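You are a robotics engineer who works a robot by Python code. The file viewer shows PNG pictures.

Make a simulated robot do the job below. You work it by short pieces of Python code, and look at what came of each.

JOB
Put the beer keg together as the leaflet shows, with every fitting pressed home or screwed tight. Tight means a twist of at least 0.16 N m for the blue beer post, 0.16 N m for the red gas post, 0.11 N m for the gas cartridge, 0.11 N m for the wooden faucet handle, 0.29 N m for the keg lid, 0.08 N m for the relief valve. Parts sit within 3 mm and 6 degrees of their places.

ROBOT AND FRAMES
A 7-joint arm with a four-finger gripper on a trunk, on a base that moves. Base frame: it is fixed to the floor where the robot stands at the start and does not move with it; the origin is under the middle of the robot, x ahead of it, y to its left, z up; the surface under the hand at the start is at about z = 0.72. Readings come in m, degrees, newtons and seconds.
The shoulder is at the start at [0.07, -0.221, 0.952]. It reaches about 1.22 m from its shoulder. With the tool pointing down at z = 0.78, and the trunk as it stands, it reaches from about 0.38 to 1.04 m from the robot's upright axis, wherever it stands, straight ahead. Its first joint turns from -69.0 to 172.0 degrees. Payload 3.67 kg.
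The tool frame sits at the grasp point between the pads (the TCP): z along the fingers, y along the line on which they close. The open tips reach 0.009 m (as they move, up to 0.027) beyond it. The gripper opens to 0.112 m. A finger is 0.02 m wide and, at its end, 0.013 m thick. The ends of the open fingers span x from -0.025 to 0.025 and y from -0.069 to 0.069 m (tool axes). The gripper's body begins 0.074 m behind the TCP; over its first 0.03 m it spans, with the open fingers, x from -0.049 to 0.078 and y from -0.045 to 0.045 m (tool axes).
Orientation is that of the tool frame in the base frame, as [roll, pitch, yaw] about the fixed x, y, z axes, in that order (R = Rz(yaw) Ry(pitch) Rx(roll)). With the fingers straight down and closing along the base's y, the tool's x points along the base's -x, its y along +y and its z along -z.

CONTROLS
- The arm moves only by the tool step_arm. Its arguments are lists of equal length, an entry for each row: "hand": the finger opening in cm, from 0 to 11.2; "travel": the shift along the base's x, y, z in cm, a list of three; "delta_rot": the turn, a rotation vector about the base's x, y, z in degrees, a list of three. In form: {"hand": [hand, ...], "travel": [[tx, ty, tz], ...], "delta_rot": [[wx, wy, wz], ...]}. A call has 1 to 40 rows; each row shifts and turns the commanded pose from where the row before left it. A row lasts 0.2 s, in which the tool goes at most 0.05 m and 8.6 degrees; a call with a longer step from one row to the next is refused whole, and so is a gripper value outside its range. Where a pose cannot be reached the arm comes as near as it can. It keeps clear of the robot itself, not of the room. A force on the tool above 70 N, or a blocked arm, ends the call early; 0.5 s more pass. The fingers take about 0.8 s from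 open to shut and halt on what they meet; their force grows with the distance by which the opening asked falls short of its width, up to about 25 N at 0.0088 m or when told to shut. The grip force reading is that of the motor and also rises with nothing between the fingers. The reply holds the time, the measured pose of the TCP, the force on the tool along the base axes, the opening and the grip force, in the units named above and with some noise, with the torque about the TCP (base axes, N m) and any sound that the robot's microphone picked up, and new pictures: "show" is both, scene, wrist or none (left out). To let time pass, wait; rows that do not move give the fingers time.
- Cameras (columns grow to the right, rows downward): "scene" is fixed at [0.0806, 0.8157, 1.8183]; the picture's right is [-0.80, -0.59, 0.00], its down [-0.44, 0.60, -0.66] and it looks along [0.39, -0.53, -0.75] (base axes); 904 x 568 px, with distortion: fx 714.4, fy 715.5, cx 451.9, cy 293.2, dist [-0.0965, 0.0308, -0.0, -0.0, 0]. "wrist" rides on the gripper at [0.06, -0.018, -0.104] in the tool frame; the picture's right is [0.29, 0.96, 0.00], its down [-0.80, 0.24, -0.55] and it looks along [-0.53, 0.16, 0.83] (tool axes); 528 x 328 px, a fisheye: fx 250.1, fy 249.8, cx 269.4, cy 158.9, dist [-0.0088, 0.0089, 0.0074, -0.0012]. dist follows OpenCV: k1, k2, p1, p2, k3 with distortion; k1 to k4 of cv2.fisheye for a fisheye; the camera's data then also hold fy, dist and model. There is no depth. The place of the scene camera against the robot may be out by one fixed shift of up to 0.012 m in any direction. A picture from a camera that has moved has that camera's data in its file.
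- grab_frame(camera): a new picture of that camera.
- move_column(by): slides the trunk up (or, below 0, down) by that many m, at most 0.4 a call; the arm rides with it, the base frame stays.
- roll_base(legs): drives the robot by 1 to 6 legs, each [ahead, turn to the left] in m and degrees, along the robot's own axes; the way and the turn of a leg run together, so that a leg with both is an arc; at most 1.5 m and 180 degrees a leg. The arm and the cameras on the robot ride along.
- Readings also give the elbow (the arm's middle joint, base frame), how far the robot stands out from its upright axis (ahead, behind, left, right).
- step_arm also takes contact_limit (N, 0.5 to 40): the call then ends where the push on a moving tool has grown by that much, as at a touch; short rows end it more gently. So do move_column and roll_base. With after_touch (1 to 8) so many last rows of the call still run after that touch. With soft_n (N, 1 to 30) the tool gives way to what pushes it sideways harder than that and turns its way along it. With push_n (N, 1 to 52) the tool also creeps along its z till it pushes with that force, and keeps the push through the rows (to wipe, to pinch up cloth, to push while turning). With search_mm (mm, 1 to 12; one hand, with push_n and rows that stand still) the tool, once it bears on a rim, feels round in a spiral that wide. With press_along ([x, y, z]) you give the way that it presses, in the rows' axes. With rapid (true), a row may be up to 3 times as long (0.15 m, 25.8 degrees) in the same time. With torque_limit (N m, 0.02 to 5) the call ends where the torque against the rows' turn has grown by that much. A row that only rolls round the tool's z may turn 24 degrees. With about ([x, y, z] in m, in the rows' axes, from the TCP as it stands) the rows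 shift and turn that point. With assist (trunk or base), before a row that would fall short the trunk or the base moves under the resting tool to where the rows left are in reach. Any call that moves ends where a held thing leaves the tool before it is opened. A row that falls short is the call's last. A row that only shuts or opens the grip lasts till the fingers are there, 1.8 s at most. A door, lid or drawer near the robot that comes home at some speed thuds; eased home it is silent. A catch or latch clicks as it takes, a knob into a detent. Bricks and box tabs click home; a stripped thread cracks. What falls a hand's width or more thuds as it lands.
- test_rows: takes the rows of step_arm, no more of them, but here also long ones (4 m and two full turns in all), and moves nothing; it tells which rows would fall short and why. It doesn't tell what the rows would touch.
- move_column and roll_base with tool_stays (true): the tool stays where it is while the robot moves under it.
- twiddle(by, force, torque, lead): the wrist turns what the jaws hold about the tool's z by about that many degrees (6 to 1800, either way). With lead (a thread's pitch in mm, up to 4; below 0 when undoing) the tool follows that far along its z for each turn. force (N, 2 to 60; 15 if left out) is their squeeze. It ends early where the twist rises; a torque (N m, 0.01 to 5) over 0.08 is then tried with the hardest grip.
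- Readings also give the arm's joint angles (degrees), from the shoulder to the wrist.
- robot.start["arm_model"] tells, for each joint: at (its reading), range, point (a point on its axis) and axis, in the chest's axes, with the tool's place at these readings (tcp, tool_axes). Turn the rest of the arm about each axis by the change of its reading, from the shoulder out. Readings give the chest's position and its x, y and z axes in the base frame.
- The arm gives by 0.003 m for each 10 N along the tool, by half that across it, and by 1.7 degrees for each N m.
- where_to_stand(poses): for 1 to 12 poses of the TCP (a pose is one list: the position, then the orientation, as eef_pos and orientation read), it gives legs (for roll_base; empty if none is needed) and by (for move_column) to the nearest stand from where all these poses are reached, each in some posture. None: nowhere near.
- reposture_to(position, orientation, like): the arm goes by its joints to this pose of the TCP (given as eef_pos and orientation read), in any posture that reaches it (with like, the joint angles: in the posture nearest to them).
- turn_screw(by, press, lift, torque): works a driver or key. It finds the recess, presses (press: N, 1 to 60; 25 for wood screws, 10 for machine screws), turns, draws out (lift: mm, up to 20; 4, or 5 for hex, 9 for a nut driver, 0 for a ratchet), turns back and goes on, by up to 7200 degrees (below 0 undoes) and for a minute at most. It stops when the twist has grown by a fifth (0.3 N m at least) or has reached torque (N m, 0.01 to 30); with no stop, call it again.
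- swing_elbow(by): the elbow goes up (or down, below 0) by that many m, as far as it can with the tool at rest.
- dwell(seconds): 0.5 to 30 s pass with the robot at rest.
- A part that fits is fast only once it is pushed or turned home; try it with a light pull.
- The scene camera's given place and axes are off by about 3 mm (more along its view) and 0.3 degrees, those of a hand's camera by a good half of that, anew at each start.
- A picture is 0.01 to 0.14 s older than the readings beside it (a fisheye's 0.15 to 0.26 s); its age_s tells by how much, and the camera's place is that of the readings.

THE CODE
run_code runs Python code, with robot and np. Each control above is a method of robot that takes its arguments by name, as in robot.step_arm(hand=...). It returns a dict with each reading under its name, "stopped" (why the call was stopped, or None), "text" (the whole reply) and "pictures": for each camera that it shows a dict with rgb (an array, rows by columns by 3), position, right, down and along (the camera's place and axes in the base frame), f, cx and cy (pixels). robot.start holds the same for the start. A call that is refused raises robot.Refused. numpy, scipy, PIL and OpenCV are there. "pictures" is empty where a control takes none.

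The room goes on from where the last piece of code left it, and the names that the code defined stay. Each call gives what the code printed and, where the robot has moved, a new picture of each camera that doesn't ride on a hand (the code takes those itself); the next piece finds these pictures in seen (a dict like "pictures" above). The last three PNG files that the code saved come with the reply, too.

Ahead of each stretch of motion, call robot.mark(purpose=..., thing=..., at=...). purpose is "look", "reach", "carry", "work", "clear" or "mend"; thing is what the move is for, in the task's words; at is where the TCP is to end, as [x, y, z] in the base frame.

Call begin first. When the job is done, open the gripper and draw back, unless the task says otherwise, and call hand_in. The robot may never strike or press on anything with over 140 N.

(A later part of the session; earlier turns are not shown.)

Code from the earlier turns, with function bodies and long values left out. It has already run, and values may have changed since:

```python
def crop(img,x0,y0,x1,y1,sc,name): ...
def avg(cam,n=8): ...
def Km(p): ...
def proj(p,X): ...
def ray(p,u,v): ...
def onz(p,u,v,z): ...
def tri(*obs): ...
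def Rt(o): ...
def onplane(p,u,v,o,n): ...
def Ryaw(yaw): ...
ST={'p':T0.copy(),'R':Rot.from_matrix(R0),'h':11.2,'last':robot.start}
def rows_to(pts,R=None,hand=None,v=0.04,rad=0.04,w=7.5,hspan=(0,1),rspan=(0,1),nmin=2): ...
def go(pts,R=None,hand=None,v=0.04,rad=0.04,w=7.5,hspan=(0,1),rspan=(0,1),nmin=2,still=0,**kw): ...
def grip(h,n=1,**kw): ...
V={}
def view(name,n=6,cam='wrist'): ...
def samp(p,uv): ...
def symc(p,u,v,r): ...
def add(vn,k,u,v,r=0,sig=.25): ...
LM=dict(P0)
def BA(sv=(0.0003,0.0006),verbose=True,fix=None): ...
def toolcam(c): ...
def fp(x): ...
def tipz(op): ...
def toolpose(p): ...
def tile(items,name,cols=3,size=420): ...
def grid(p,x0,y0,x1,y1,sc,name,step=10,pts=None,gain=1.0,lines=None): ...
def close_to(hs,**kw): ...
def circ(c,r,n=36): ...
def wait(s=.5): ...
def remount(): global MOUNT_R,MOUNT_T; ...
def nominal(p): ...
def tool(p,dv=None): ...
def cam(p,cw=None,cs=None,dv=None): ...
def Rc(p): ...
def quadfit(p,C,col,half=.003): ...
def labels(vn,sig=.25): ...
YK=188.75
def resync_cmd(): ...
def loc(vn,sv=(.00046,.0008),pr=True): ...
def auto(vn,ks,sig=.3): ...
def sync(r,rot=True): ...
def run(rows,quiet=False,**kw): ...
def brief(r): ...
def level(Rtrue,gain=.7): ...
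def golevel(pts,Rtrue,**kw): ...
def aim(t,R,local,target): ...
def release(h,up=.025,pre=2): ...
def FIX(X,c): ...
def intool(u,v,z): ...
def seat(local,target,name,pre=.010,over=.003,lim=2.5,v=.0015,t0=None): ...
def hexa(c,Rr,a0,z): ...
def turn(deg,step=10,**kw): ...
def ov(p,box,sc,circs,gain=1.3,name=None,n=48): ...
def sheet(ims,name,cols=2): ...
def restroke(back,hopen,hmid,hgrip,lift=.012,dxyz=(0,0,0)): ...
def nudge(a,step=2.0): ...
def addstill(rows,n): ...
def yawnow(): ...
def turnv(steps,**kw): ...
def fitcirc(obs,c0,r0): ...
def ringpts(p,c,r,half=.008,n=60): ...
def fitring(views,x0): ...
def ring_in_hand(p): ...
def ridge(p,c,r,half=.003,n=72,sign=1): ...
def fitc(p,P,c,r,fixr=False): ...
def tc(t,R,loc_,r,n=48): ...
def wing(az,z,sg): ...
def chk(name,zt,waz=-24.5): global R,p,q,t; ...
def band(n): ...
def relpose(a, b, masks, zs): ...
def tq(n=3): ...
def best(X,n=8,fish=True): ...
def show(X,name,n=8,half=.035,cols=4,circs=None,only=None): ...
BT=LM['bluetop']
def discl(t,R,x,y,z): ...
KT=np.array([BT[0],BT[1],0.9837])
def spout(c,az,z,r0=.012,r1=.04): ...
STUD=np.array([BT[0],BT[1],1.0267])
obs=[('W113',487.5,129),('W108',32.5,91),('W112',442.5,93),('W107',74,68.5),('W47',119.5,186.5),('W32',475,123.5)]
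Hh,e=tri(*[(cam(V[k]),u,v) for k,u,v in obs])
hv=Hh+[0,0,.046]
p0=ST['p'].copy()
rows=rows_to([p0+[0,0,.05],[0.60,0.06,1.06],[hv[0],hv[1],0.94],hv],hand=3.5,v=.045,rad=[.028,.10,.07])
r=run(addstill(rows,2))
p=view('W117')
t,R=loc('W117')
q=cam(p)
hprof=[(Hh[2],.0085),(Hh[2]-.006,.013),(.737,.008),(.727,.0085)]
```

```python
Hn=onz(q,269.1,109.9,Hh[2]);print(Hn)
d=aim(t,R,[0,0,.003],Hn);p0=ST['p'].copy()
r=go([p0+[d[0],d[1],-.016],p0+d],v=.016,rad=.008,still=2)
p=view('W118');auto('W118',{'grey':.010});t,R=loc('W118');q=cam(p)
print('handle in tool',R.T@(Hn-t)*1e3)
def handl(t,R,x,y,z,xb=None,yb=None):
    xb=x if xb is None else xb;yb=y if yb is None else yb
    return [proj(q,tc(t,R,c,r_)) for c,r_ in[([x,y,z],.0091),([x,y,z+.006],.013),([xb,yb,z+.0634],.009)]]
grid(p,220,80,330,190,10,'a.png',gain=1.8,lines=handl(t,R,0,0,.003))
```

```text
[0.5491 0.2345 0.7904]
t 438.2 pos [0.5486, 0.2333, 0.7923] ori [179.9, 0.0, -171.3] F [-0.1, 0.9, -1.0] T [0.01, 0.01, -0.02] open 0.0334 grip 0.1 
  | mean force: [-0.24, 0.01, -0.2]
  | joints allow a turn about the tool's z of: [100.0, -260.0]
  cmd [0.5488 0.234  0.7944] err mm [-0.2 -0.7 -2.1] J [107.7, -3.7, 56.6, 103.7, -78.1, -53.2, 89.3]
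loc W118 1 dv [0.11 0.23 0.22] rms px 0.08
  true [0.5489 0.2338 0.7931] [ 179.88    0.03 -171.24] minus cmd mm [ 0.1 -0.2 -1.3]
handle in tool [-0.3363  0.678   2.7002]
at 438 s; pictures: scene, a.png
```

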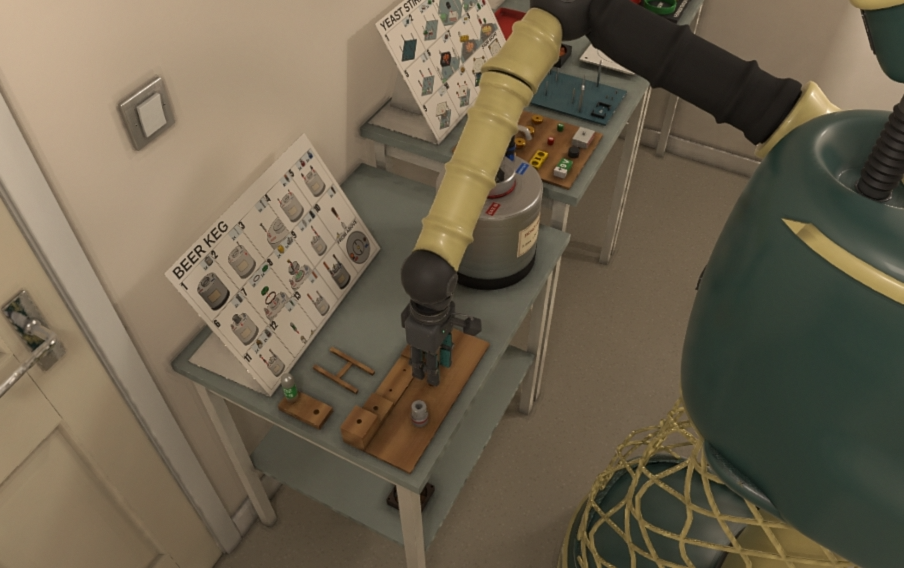

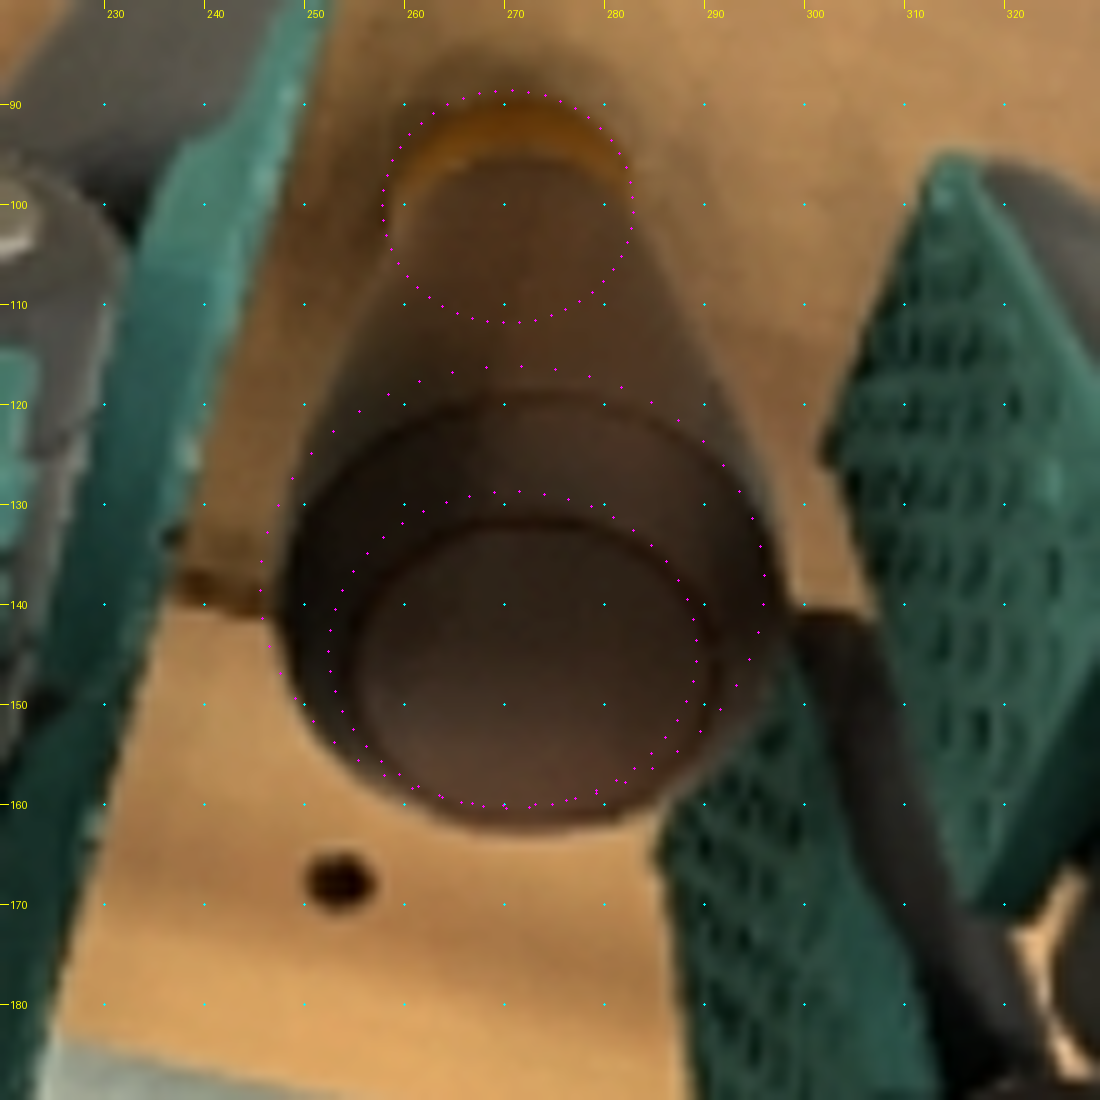

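```python
r=run(dict(hand=[2.9,2.5,2.1,1.5,1.5],travel=[[.04,.07,0]]+[[0,0,0]]*4,delta_rot=[[0,0,0]]*5))
p=view('W119');auto('W119',{'grey':.010});t,R=loc('W119');q=cam(p)
print('handle in tool',R.T@(Hn-t)*1e3)
grid(p,220,80,330,190,10,'a.png',gain=1.8,lines=handl(t,R,0,0,.0015))
```

```text
t 439.8 pos [0.5486, 0.2338, 0.7925] ori [179.9, 0.0, -171.3] F [0.1, -0.6, -0.7] T [0.01, 0.04, 0.0] open 0.0237 grip 22.9 
  | mean force: [-0.2, -0.02, -0.02]
  | joints allow a turn about the tool's z of: [100.0, -260.0]
  cmd [0.5492 0.2347 0.7944] err mm [-0.6 -0.9 -1.9] J [107.7, -3.7, 56.6, 103.7, -78.0, -53.2, 89.2]
loc W119 1 dv [0.12 0.06 0.08] rms px 0.04
  true [0.5489 0.2341 0.7932] [ 179.86    0.01 -171.24] minus cmd mm [-0.3 -0.5 -1.2]
handle in tool [-0.2738  0.3263  2.8435]
at 440 s; pictures: scene, a.png
```

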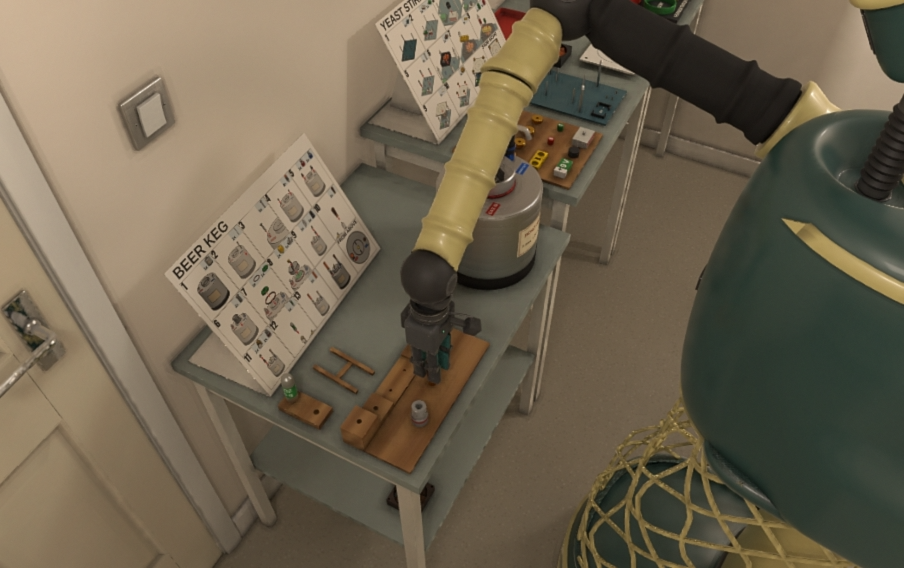

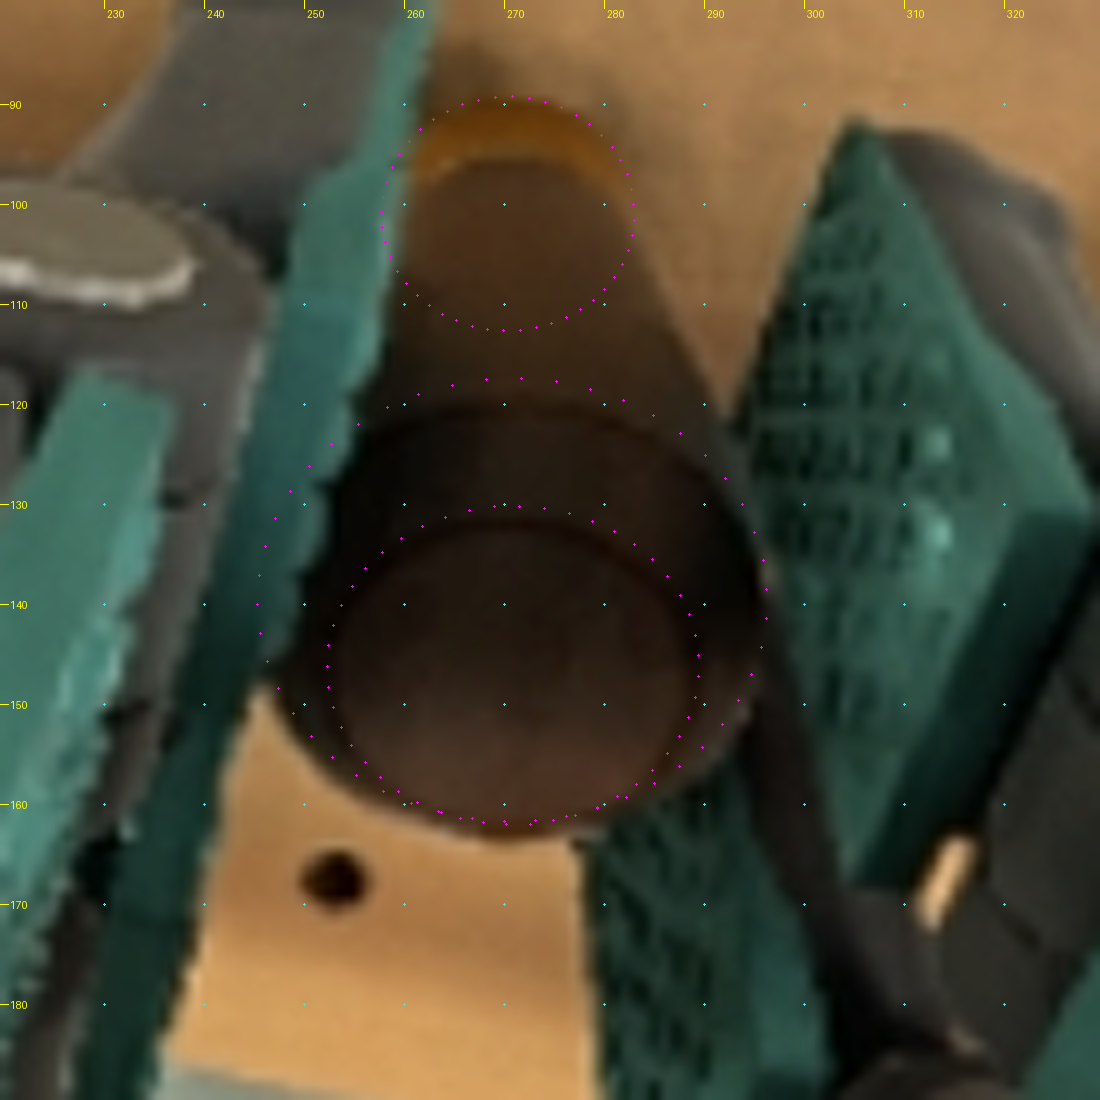

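```python
locH=np.array([0,0,.0655])
hv=STUD+[0,0,.0655+.022]
robot.mark(purpose='carry',thing='wooden faucet handle',at=[float(STUD[0]),float(STUD[1]),1.085])
p0=ST['p'].copy()
rows=rows_to([p0+[0,0,.10],[0.58,0.15,1.10],[0.66,-0.12,1.15],hv+[0,0,.025],hv],R=[0,0,372-yawnow()],v=.042,rad=[.045,.10,.05,.02],w=8.3,rspan=(.06,.96))
print(len(rows['hand']),robot.test_rows(**rows)['text'][:300])
r=run(addstill(rows,2));print(r['elbow'])
p=view('W120');print(labels('W120'));auto('W120',{'redtop':.007});t,R=loc('W120');q=cam(p)
print('stud in tool',R.T@(STUD-t)*1e3)
fl=lambda:[proj(q,circ(STUD-[0,0,dz],r_)) for dz,r_ in[(0,.004),(.012,.0085),(.0155,.012),(.0876,.0142)]]
i1=grid(p,235,45,305,175,8,None,gain=1.8,lines=handl(t,R,0,0,.0021)[2:]+fl())
i0=grid(p,235,45,305,175,8,None,gain=1.8)
i2=grid(p,100,10,340,220,3,None,gain=1.2,pts=proj(q,[LM[k] for k in('B0','B1','B2','B3','G0','G1','G2','G3','redtop')]))
sheet([i0,i1],'a.png',2);i2.save('b.png')
```

```text
27 every row is in reach
t 446.1 pos [0.6755, -0.1866, 1.1123] ori [-179.9, -0.1, 12.1] F [0.7, -0.3, -0.4] T [0.04, -0.01, 0.04] open 0.0237 grip 23.0 
  | mean force: [-0.01, 0.19, -0.17]
  | joints allow a turn about the tool's z of: [310.0, -40.0]
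  cmd [ 0.6756 -0.1853  1.1142] err mm [-0.1 -1.3 -1.9] J [108.5, 49.0, 87.3, 110.5, -74.7, -96.2, -130.1]
[0.4235, -0.5893, 1.2723]
4
loc W120 5 dv [-0.36 -0.2   0.12] rms px 0.11
  true [ 0.6758 -0.1871  1.1123] [-179.87   -0.08   12.09] minus cmd mm [ 0.2 -1.8 -1.9]
stud in tool [ 0.0935 -1.5904 85.6267]
at 446 s; pictures: scene, a.png, b.png
```

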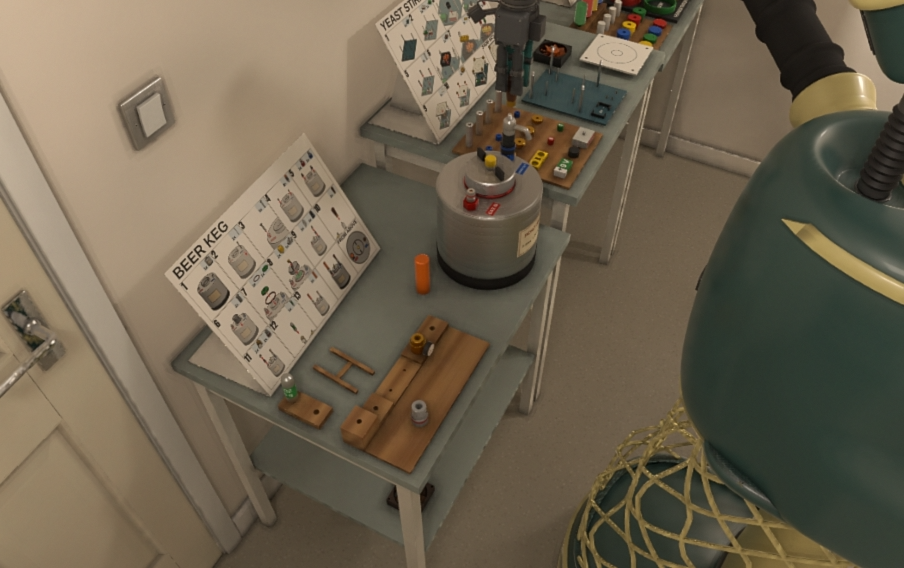

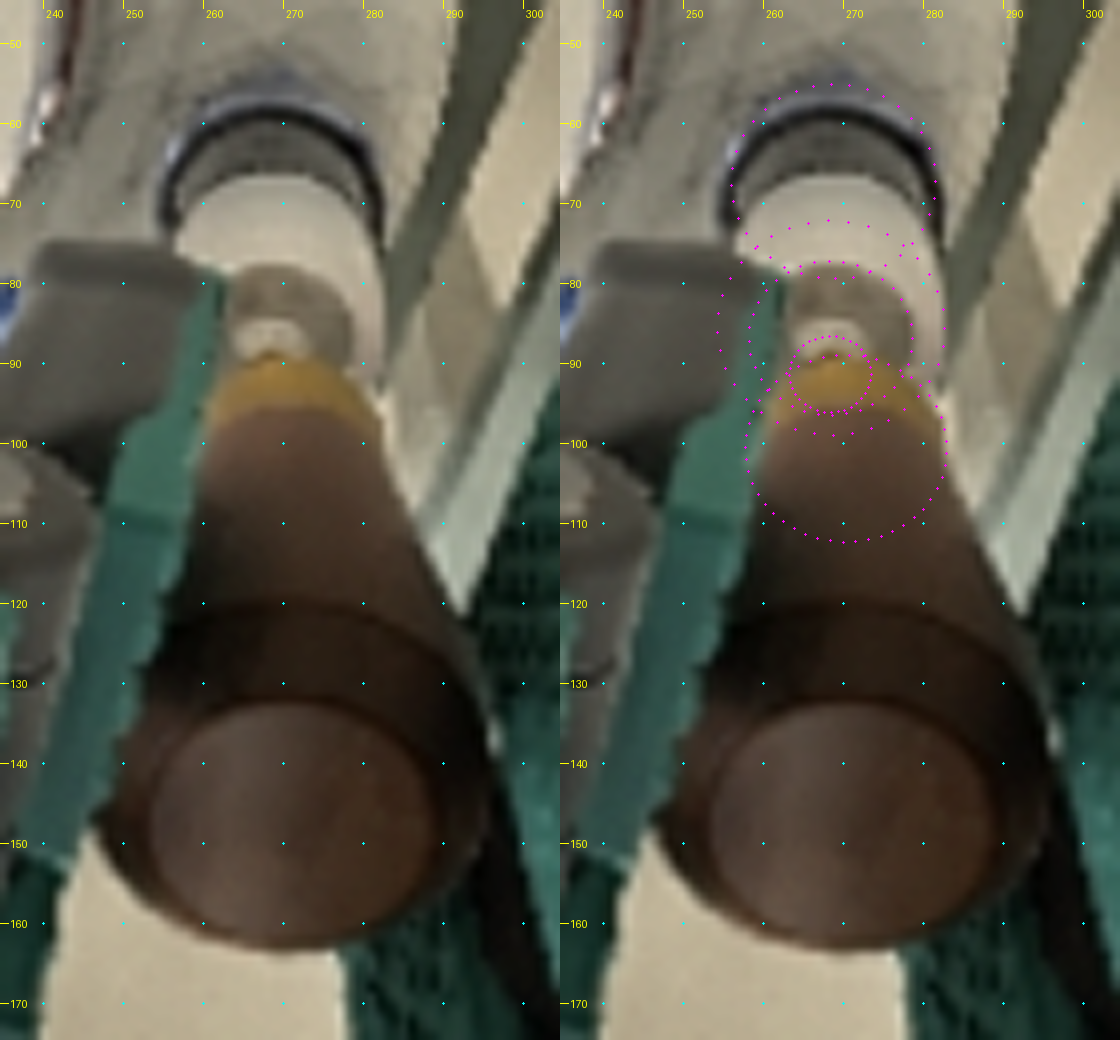

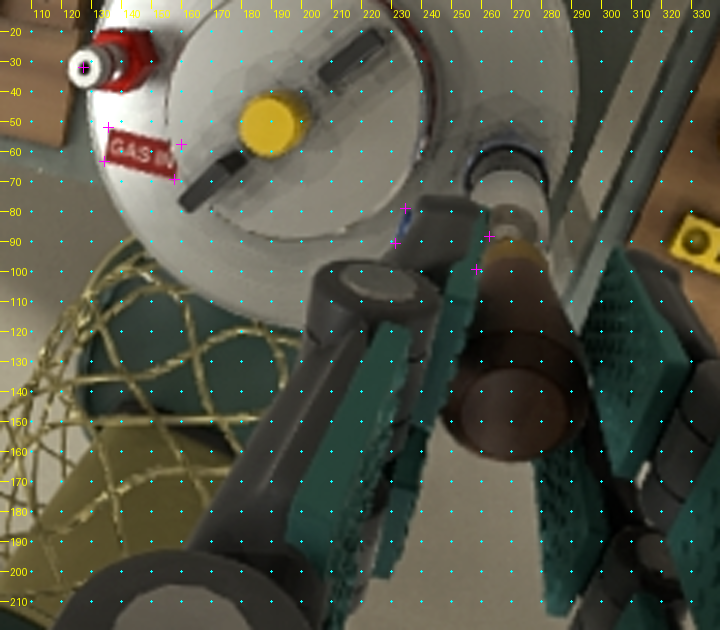

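```python
d=aim(t,R,locH,STUD+[0,0,.004]);r=go(ST['p']+d,v=.008,still=2)
p=view('W121');print(labels('W121'));auto('W121',{'redtop':.007});t,R=loc('W121');q=cam(p)
print('stud in tool',R.T@(STUD-t)*1e3)
i1=grid(p,235,45,305,125,10,None,gain=1.8,lines=handl(t,R,0,0,.0021)[2:]+fl()[1:])
i0=grid(p,235,45,305,125,10,None,gain=1.8)
sheet([i0,i1],'a.png',2)
```

```text
t 447.4 pos [0.6757, -0.1846, 1.0961] ori [-179.9, -0.1, 12.1] F [0.0, 0.2, -0.6] T [-0.03, 0.02, 0.01] open 0.0237 grip 23.1 
  | mean force: [-0.57, -0.13, -0.87]
  | joints allow a turn about the tool's z of: [360.0, -40.0]
  cmd [ 0.6754 -0.1836  1.0981] err mm [ 0.3 -1.  -2. ] J [107.0, 49.0, 87.3, 111.1, -76.0, -95.3, -129.6]
2
loc W121 3 dv [-0.42 -0.11  0.14] rms px 0.14
  true [ 0.6763 -0.1845  1.0961] [-179.87   -0.09   12.05] minus cmd mm [ 0.9 -0.9 -2. ]
stud in tool [-0.959   0.7578 69.3861]
at 447 s; pictures: scene, a.png
```

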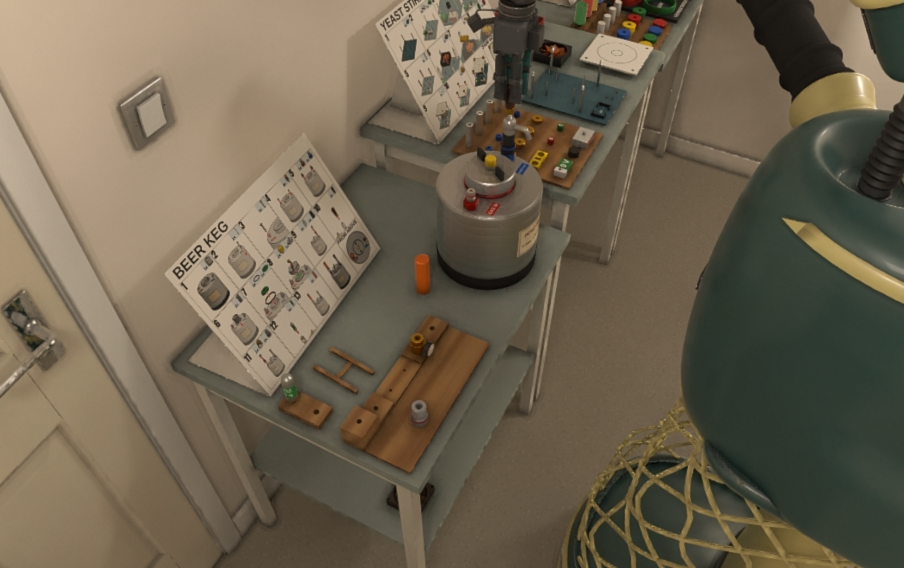

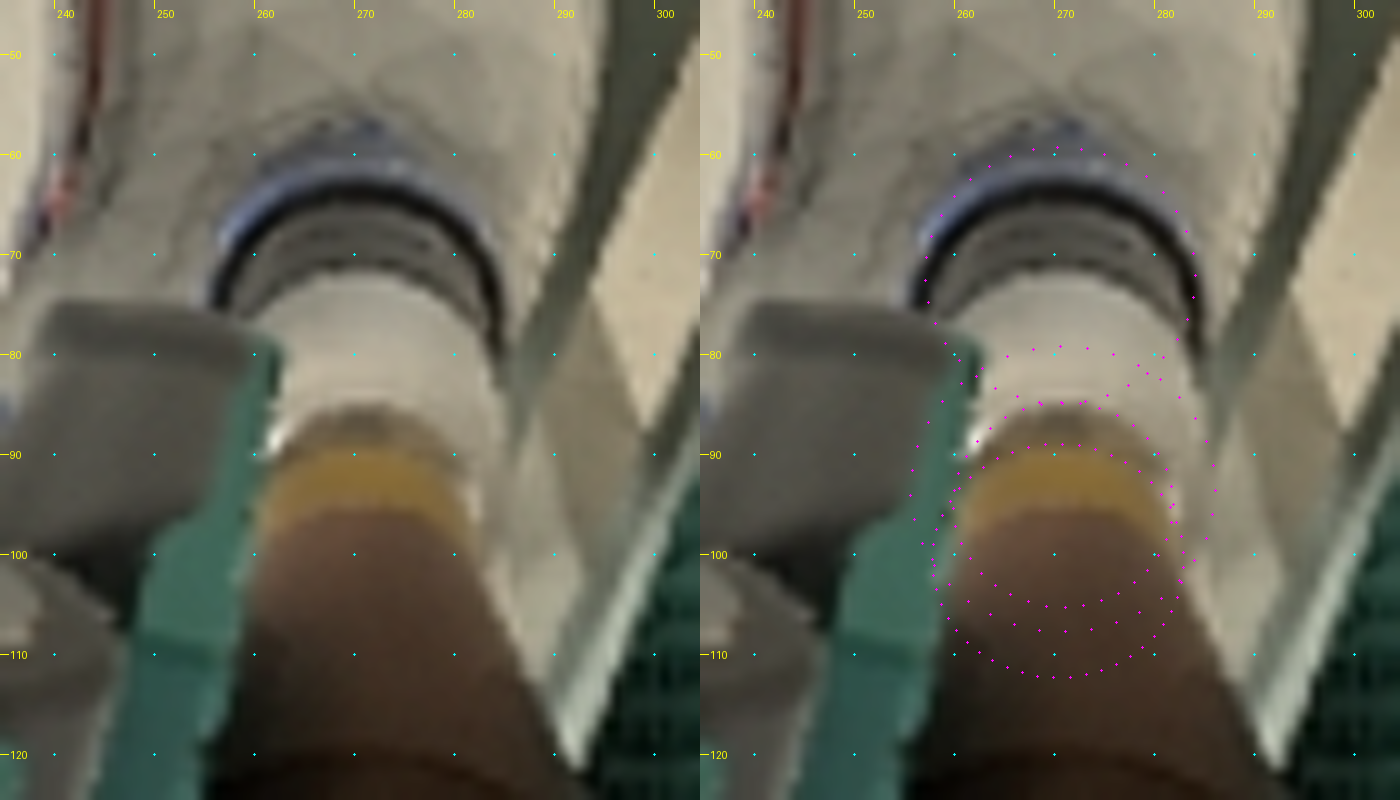

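```python
d=aim(t,R,locH+[-.0002,.0003,0],STUD);print(d)
p0=ST['p']+[d[0],d[1],0]
r=go([p0+[0,0,-.001],p0+[0,0,d[2]-.014]],v=.002,rad=.0005,contact_limit=3)
p=view('W122');print(labels('W122'));auto('W122',{'redtop':.007});t,R=loc('W122');q=cam(p)
print('stud in tool',R.T@(STUD-t)*1e3)
i1=grid(p,235,45,305,175,8,None,gain=1.8,lines=handl(t,R,0,0,.0021)[2:]+fl()[1:])
i0=grid(p,235,45,305,175,8,None,gain=1.8)
sheet([i0,i1],'a.png',2)
```

```text
[-0.0006 -0.0006 -0.0039]
t 449.6 pos [0.6743, -0.185, 1.0858] ori [-179.9, -0.1, 12.1] F [0.3, -0.8, -2.2] T [-0.06, -0.03, 0.0] open 0.0237 grip 22.9 STOP
  | joints allow a turn about the tool's z of: [360.0, -40.0]
  | stopped in row 9: the force on the tool changed by as much as was asked; the commanded pose now lies on the row's line, as far along as the tool got
  cmd [ 0.6748 -0.1842  1.0858] err mm [-0.5 -0.8 -0. ] J [106.7, 49.3, 86.5, 111.7, -76.5, -94.4, -129.5]
2
loc W122 3 dv [ 0.04 -0.12 -0.07] rms px 0.04
  true [ 0.675  -0.1849  1.0859] [-179.92   -0.13   12.05] minus cmd mm [ 0.2 -0.6  0.1]
stud in tool [ 0.4391  0.5972 59.2162]
at 450 s; pictures: scene, a.png
```

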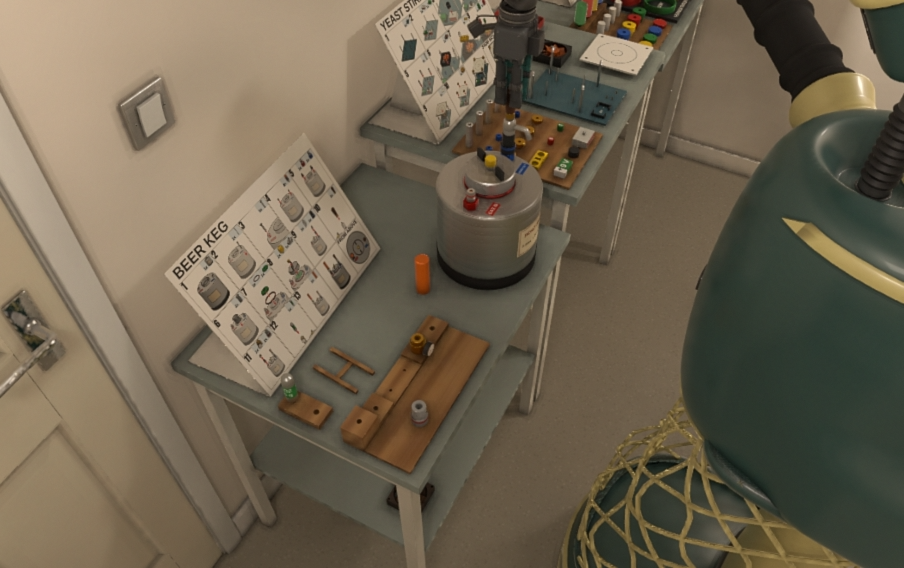

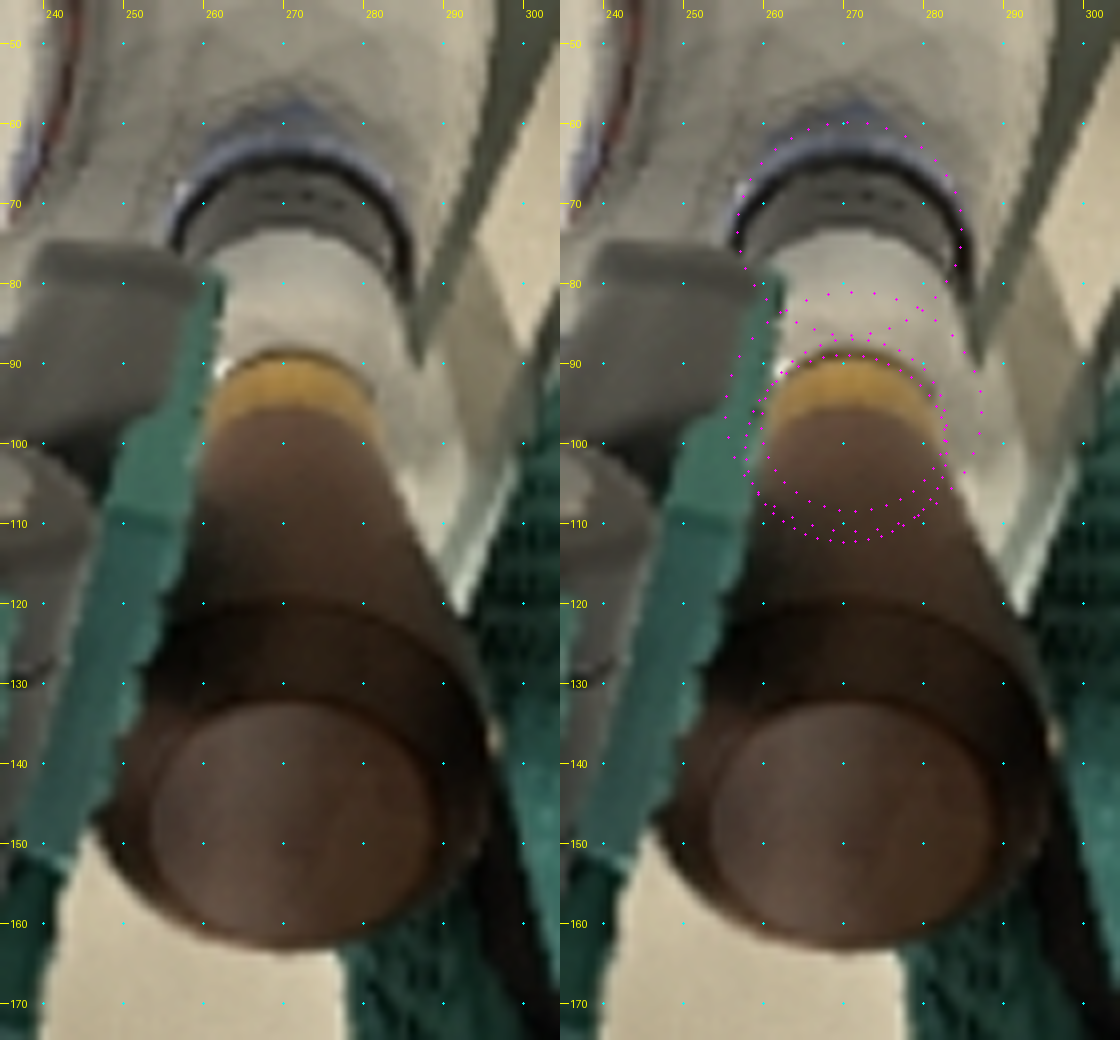

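```python
robot.mark(purpose='work',thing='wooden faucet handle',at=[float(STUD[0]),float(STUD[1]),1.082])
z0=ST['last']['eef_pos'][2];y0=yawnow()
r=turnv([6,14]+[22]*12+[12,5],push_n=2,torque_limit=.08)
HT=(y0-yawnow())%360
print('dz',r['eef_pos'][2]-z0,'total',HT)
def chkH(n):
    global p,q,t,R
    p=view(n);print(labels(n));t,R=loc(n);q=cam(p)
    print('stud in tool',R.T@(STUD-t)*1e3)
    i1=grid(p,170,10,370,200,4,None,gain=1.4,lines=handl(t,R,0,0,.0021)[2:]+fl()[1:]+[proj(q,spout(STUD,YK,STUD[2]-.025))])
    s=view('S'+n[1:],n=3,cam='scene');qs=cam(s);uv=proj(qs,STUD)[0]
    i2=grid(s,int(uv[0])-30,int(uv[1])-35,int(uv[0])+40,int(uv[1])+45,10,None,gain=1.4,lines=[proj(qs,spout(STUD,YK,STUD[2]-.025))])
    sheet([i1,i2],'a.png')
chkH('W123')
```

```text
t 454.3 pos [0.6752, -0.1843, 1.0844] ori [179.9, -0.1, 71.1] F [0.4, 1.3, 0.0] T [0.11, -0.04, 0.02] open 0.0237 grip 23.1 
  | joints allow a turn about the tool's z of: [70.0, -340.0]
  cmd [ 0.6748 -0.1842  1.0844] err mm [ 0.4 -0.1  0. ] J [143.6, 33.8, 36.7, 111.7, -52.8, -63.5, 157.0]
dz -0.0014000000000000679 total 301.0
4
loc W123 4 dv [ 0.37 -1.27  0.1 ] rms px 0.49
  true [ 0.6757 -0.1856  1.0843] [179.83  -0.16  71.11] minus cmd mm [ 0.9 -1.3 -0.1]
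stud in tool [ 0.1136 -0.3056 57.5812]
at 454 s; pictures: scene, a.png
```

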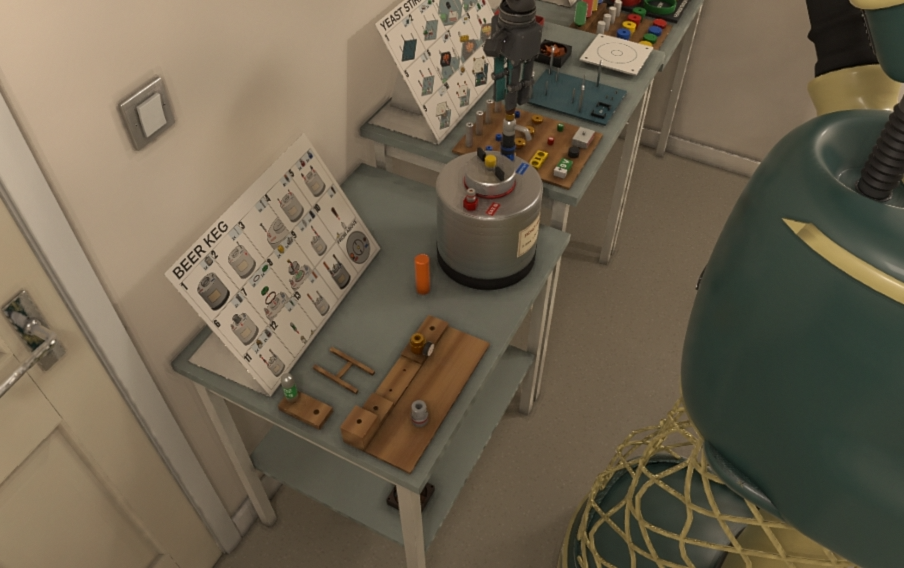

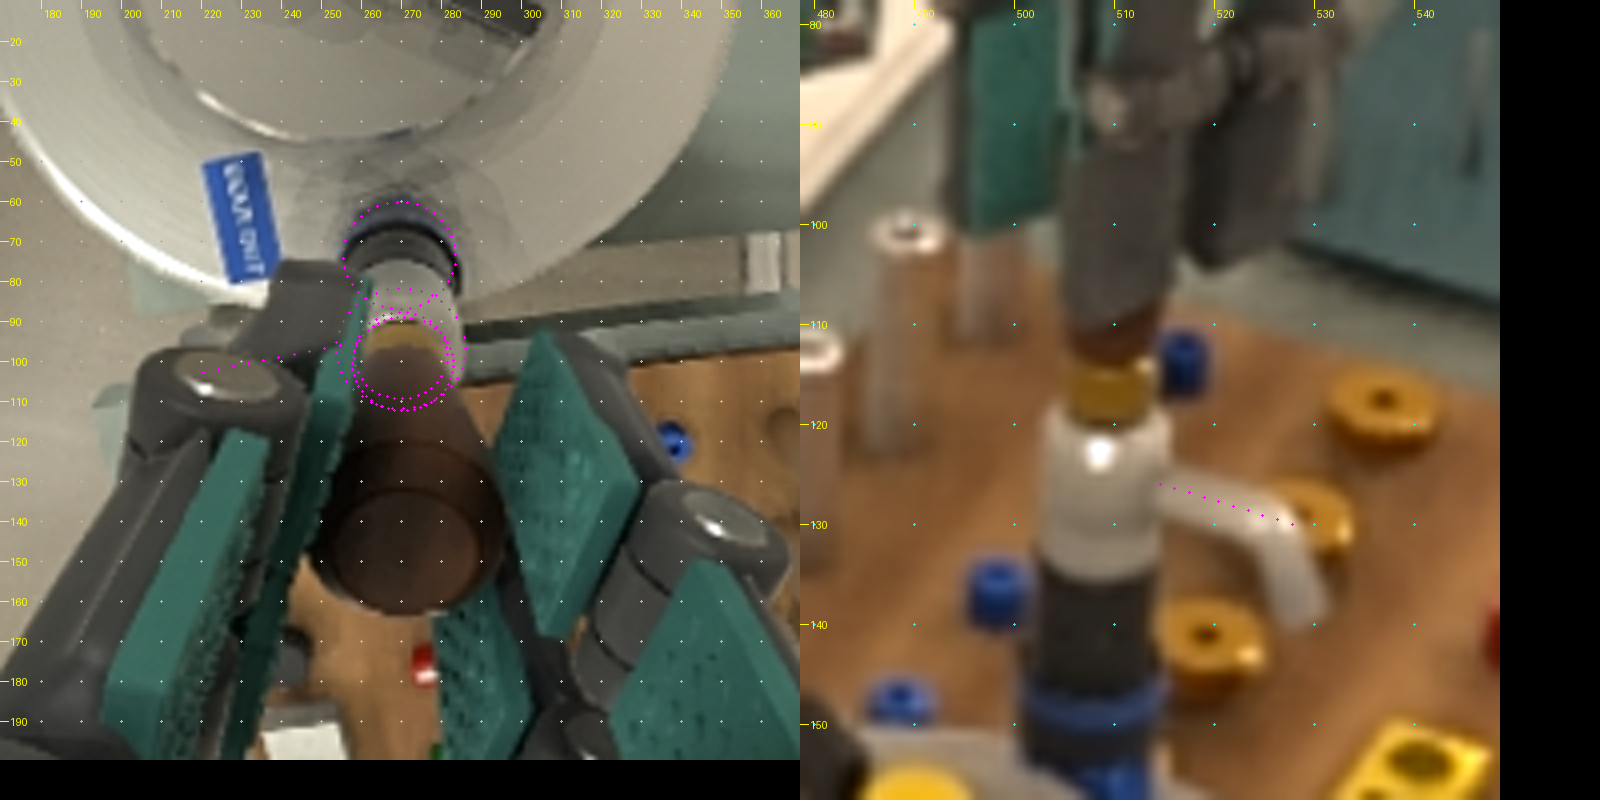

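```python
r=restroke(301,3.3,3.4,1.5,lift=0)
z0=ST['last']['eef_pos'][2];y0=yawnow()
r=turnv([6,14]+[22]*8+[15]*6+[10,5],push_n=2,torque_limit=.07)
HT+=(y0-yawnow())%360
print('dz',r['eef_pos'][2]-z0,'total',HT)
chkH('W124')
```

```text
t 458.9 pos [0.6743, -0.1857, 1.0831] ori [179.8, 0.0, 12.2] F [0.2, 0.4, 0.3] T [-0.06, -0.03, 0.04] open 0.0237 grip 22.5 
  | mean force: [-0.07, 0.07, 0.43]
  | joints allow a turn about the tool's z of: [360.0, -40.0]
  cmd [ 0.6748 -0.1842  1.0844] err mm [-0.5 -1.5 -1.3] J [116.7, 48.0, 73.6, 111.7, -72.4, -87.4, -131.6]
t 463.6 pos [0.6752, -0.1844, 1.0811] ori [179.9, -0.3, 71.2] F [-0.8, -0.1, 3.8] T [0.01, 0.02, 0.03] open 0.0237 grip 22.3 
  | joints allow a turn about the tool's z of: [70.0, -340.0]
  cmd [ 0.6748 -0.1842  1.0811] err mm [ 0.4 -0.2  0. ] J [152.9, 16.9, 17.9, 111.7, -30.1, -49.7, 138.4]
dz -0.0020000000000000018 total 602.0
0
  true [ 0.6754 -0.1843  1.0816] [179.9   -0.29  71.24] minus cmd mm [ 0.6 -0.   0.5]
stud in tool [-1.1436  0.4912 54.8469]
at 464 s; pictures: scene, a.png
```

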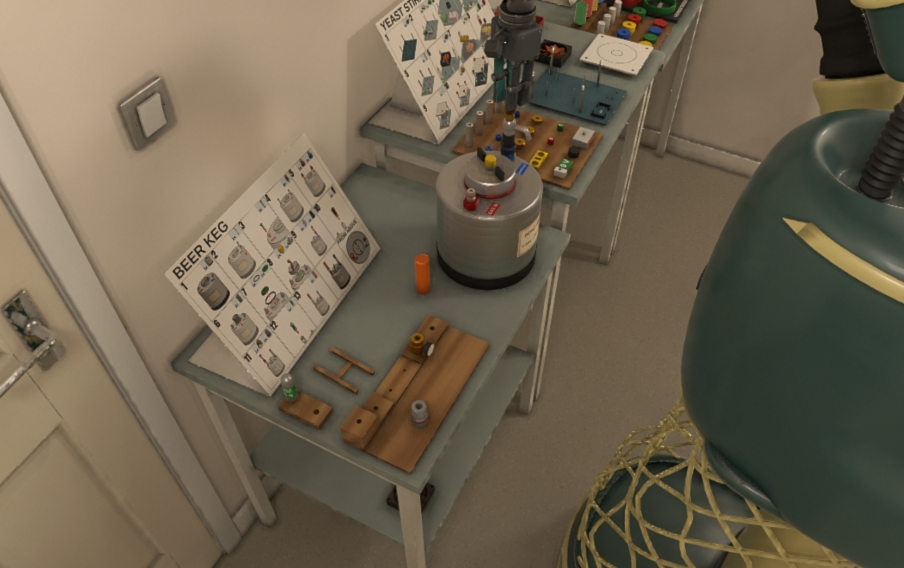

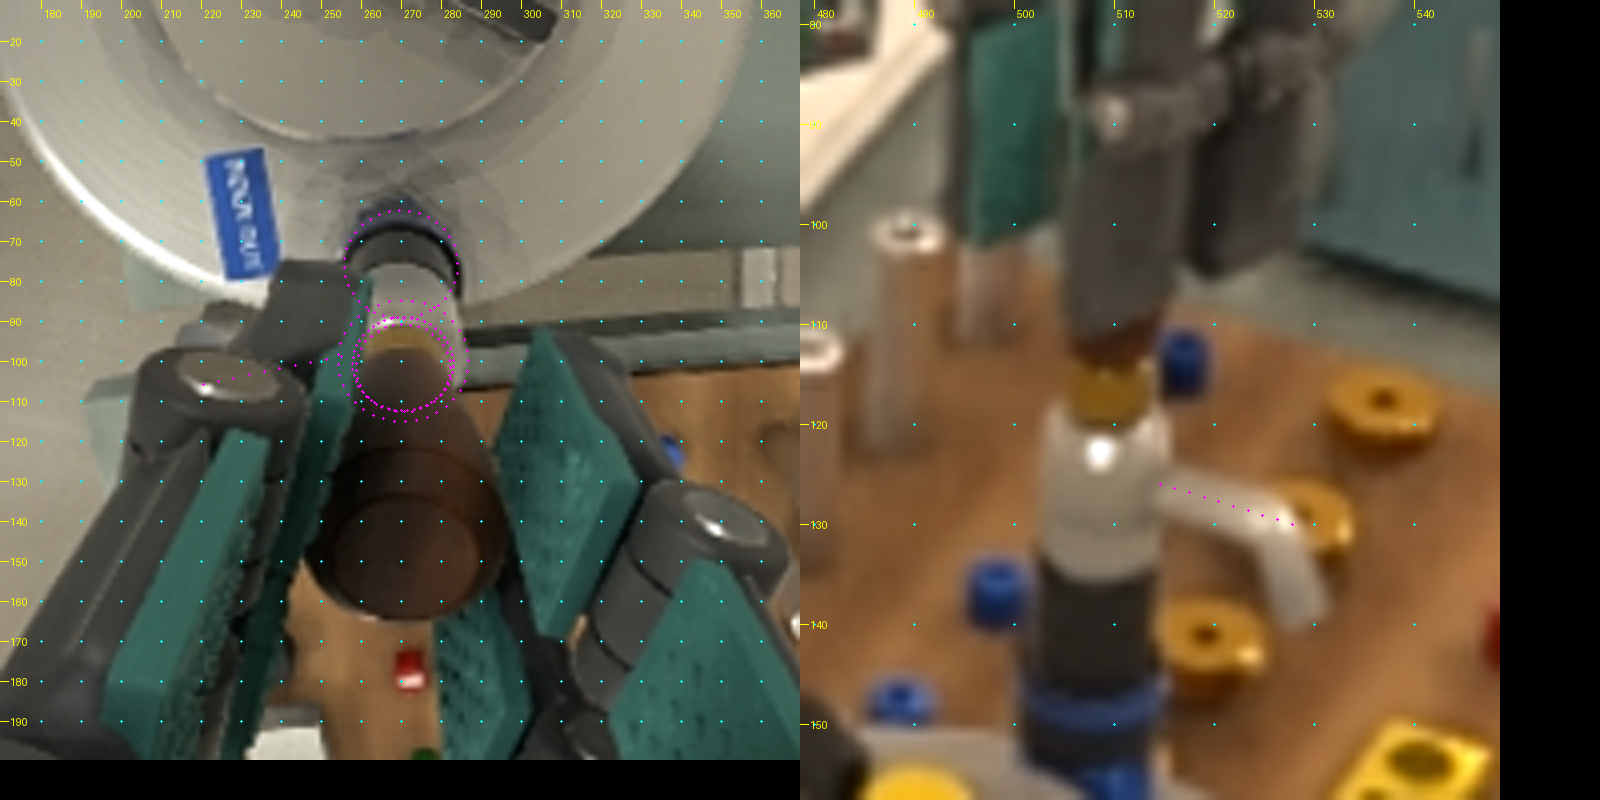

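```python
r=restroke(301,3.3,3.4,1.5,lift=0,dxyz=(0,0,.0008))
z0=ST['last']['eef_pos'][2];y0=yawnow()
r=turnv([6,14,16,16,14]+[9]*25+[6,4],push_n=2,torque_limit=.06)
HT+=(y0-yawnow())%360
print('dz',r['eef_pos'][2]-z0,'total',HT)
chkH('W125')
```

```text
t 468.5 pos [0.6751, -0.1858, 1.0813] ori [-179.9, 0.0, 12.4] F [-0.5, 1.1, -0.2] T [0.06, 0.06, -0.04] open 0.0237 grip 22.4 
  | mean force: [-0.17, 0.2, 0.01]
  | joints allow a turn about the tool's z of: [360.0, -40.0]
  cmd [ 0.6748 -0.1842  1.0819] err mm [ 0.3 -1.6 -0.6] J [123.6, 46.4, 64.5, 111.7, -68.9, -81.9, -133.6]
t 475.2 pos [0.6744, -0.1843, 1.0806] ori [-179.9, -0.1, 71.3] F [0.2, 0.1, 1.3] T [-0.04, -0.1, 0.0] open 0.0237 grip 22.4 
  | joints allow a turn about the tool's z of: [70.0, -340.0]
  cmd [ 0.6748 -0.1842  1.0806] err mm [-0.4 -0.1  0. ] J [155.7, 3.5, 6.9, 111.7, -8.3, -44.8, 119.5]
dz -0.0006999999999999229 total 903.0
0
  true [ 0.6746 -0.1843  1.0804] [-179.91   -0.13   71.3 ] minus cmd mm [-0.2 -0.  -0.2]
stud in tool [-0.7428  1.4101 53.7282]
at 475 s; pictures: scene, a.png
```

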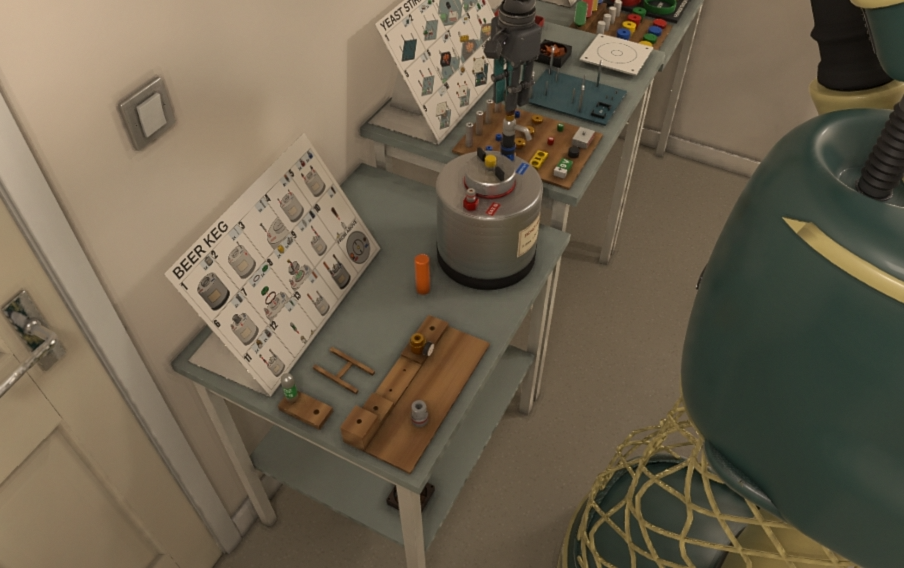

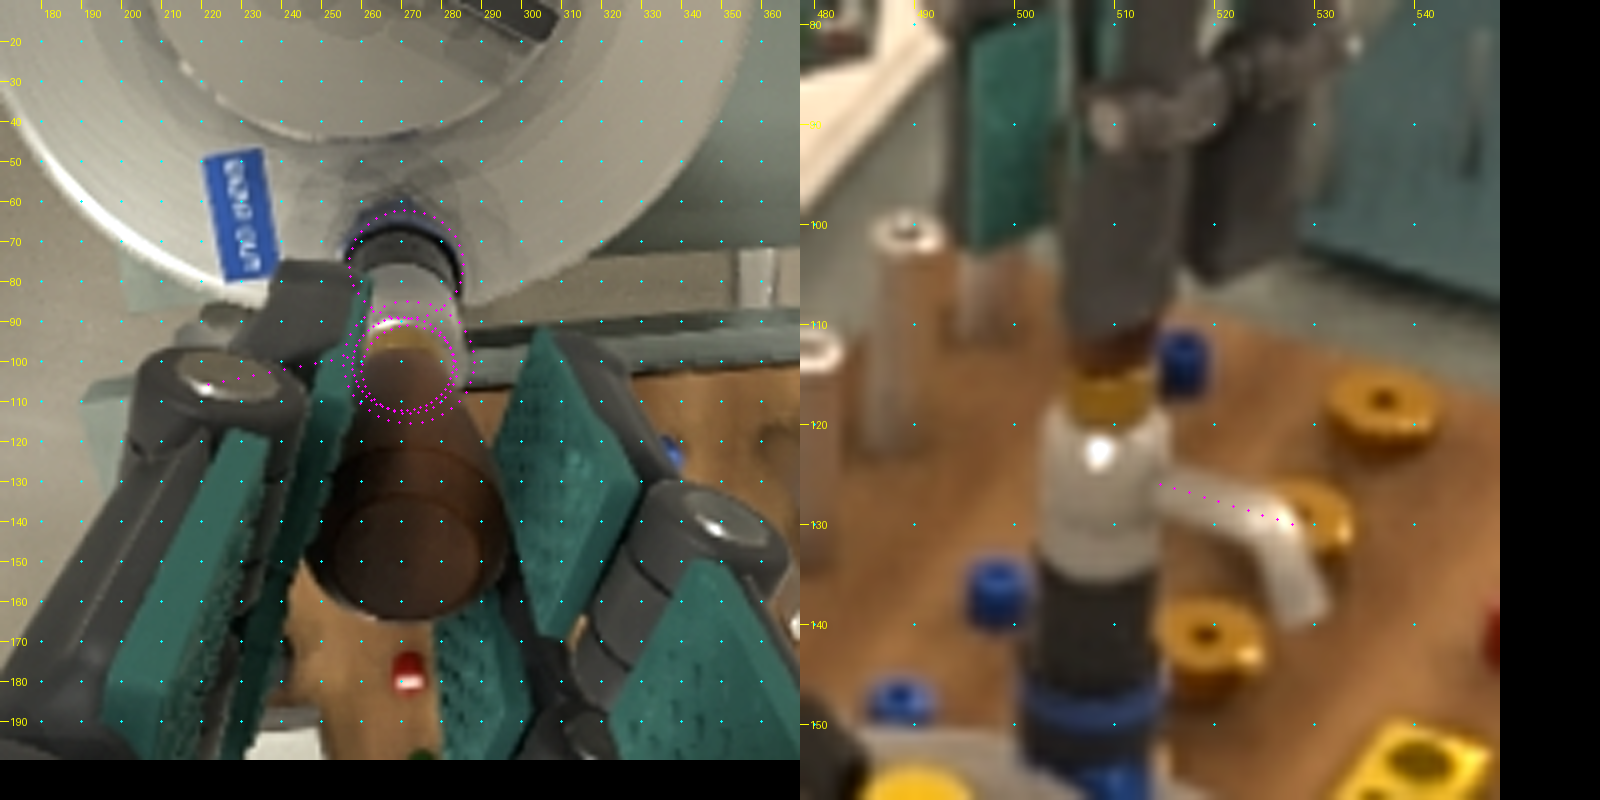

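```python
r=restroke(260,3.3,3.4,1.5,lift=0,dxyz=(0,0,.0005))
z0=ST['last']['eef_pos'][2];y0=yawnow()
r=turnv([6,12]+[14]*7+[7]*20+[4],push_n=2,torque_limit=.06)
HT+=(y0-yawnow())%360
print('dz',r['eef_pos'][2]-z0,'total',HT)
chkH('W126')
```

```text
t 479.6 pos [0.6742, -0.1848, 1.0807] ori [-180.0, 0.1, -28.9] F [-0.5, -0.3, 1.8] T [0.04, -0.01, -0.01] open 0.0237 grip 21.8 
  | mean force: [0.02, 0.07, 0.24]
  | joints allow a turn about the tool's z of: [330.0, -80.0]
  cmd [ 0.6748 -0.1842  1.0811] err mm [-0.6 -0.6 -0.4] J [132.8, 42.2, 52.0, 111.7, -63.2, -74.3, -95.9]
t 483.5 pos [0.6743, -0.1864, 1.08] ori [179.3, -0.2, 171.5] F [0.2, -0.2, 1.3] T [0.05, 0.03, -0.05] open 0.0237 grip 21.0 STOP
  | joints allow a turn about the tool's z of: [150.0, -240.0]
  | stopped in row 17: the torque grew by the amount asked; the commanded pose is now the measured one
  cmd [ 0.6748 -0.1842  1.08  ] err mm [-0.5 -2.2  0. ] J [151.9, 19.7, 20.1, 111.7, -33.6, -51.1, 41.1]
dz -0.0006999999999999229 total 1062.5
6
loc W126 6 dv [ 0.31  0.31 -0.3 ] rms px 0.15
  true [ 0.6753 -0.1859  1.0802] [179.3   -0.13 171.46] minus cmd mm [ 0.5 -1.6  0.2]
stud in tool [-0.4101 -0.0105 53.5517]
at 483 s; pictures: scene, a.png
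```

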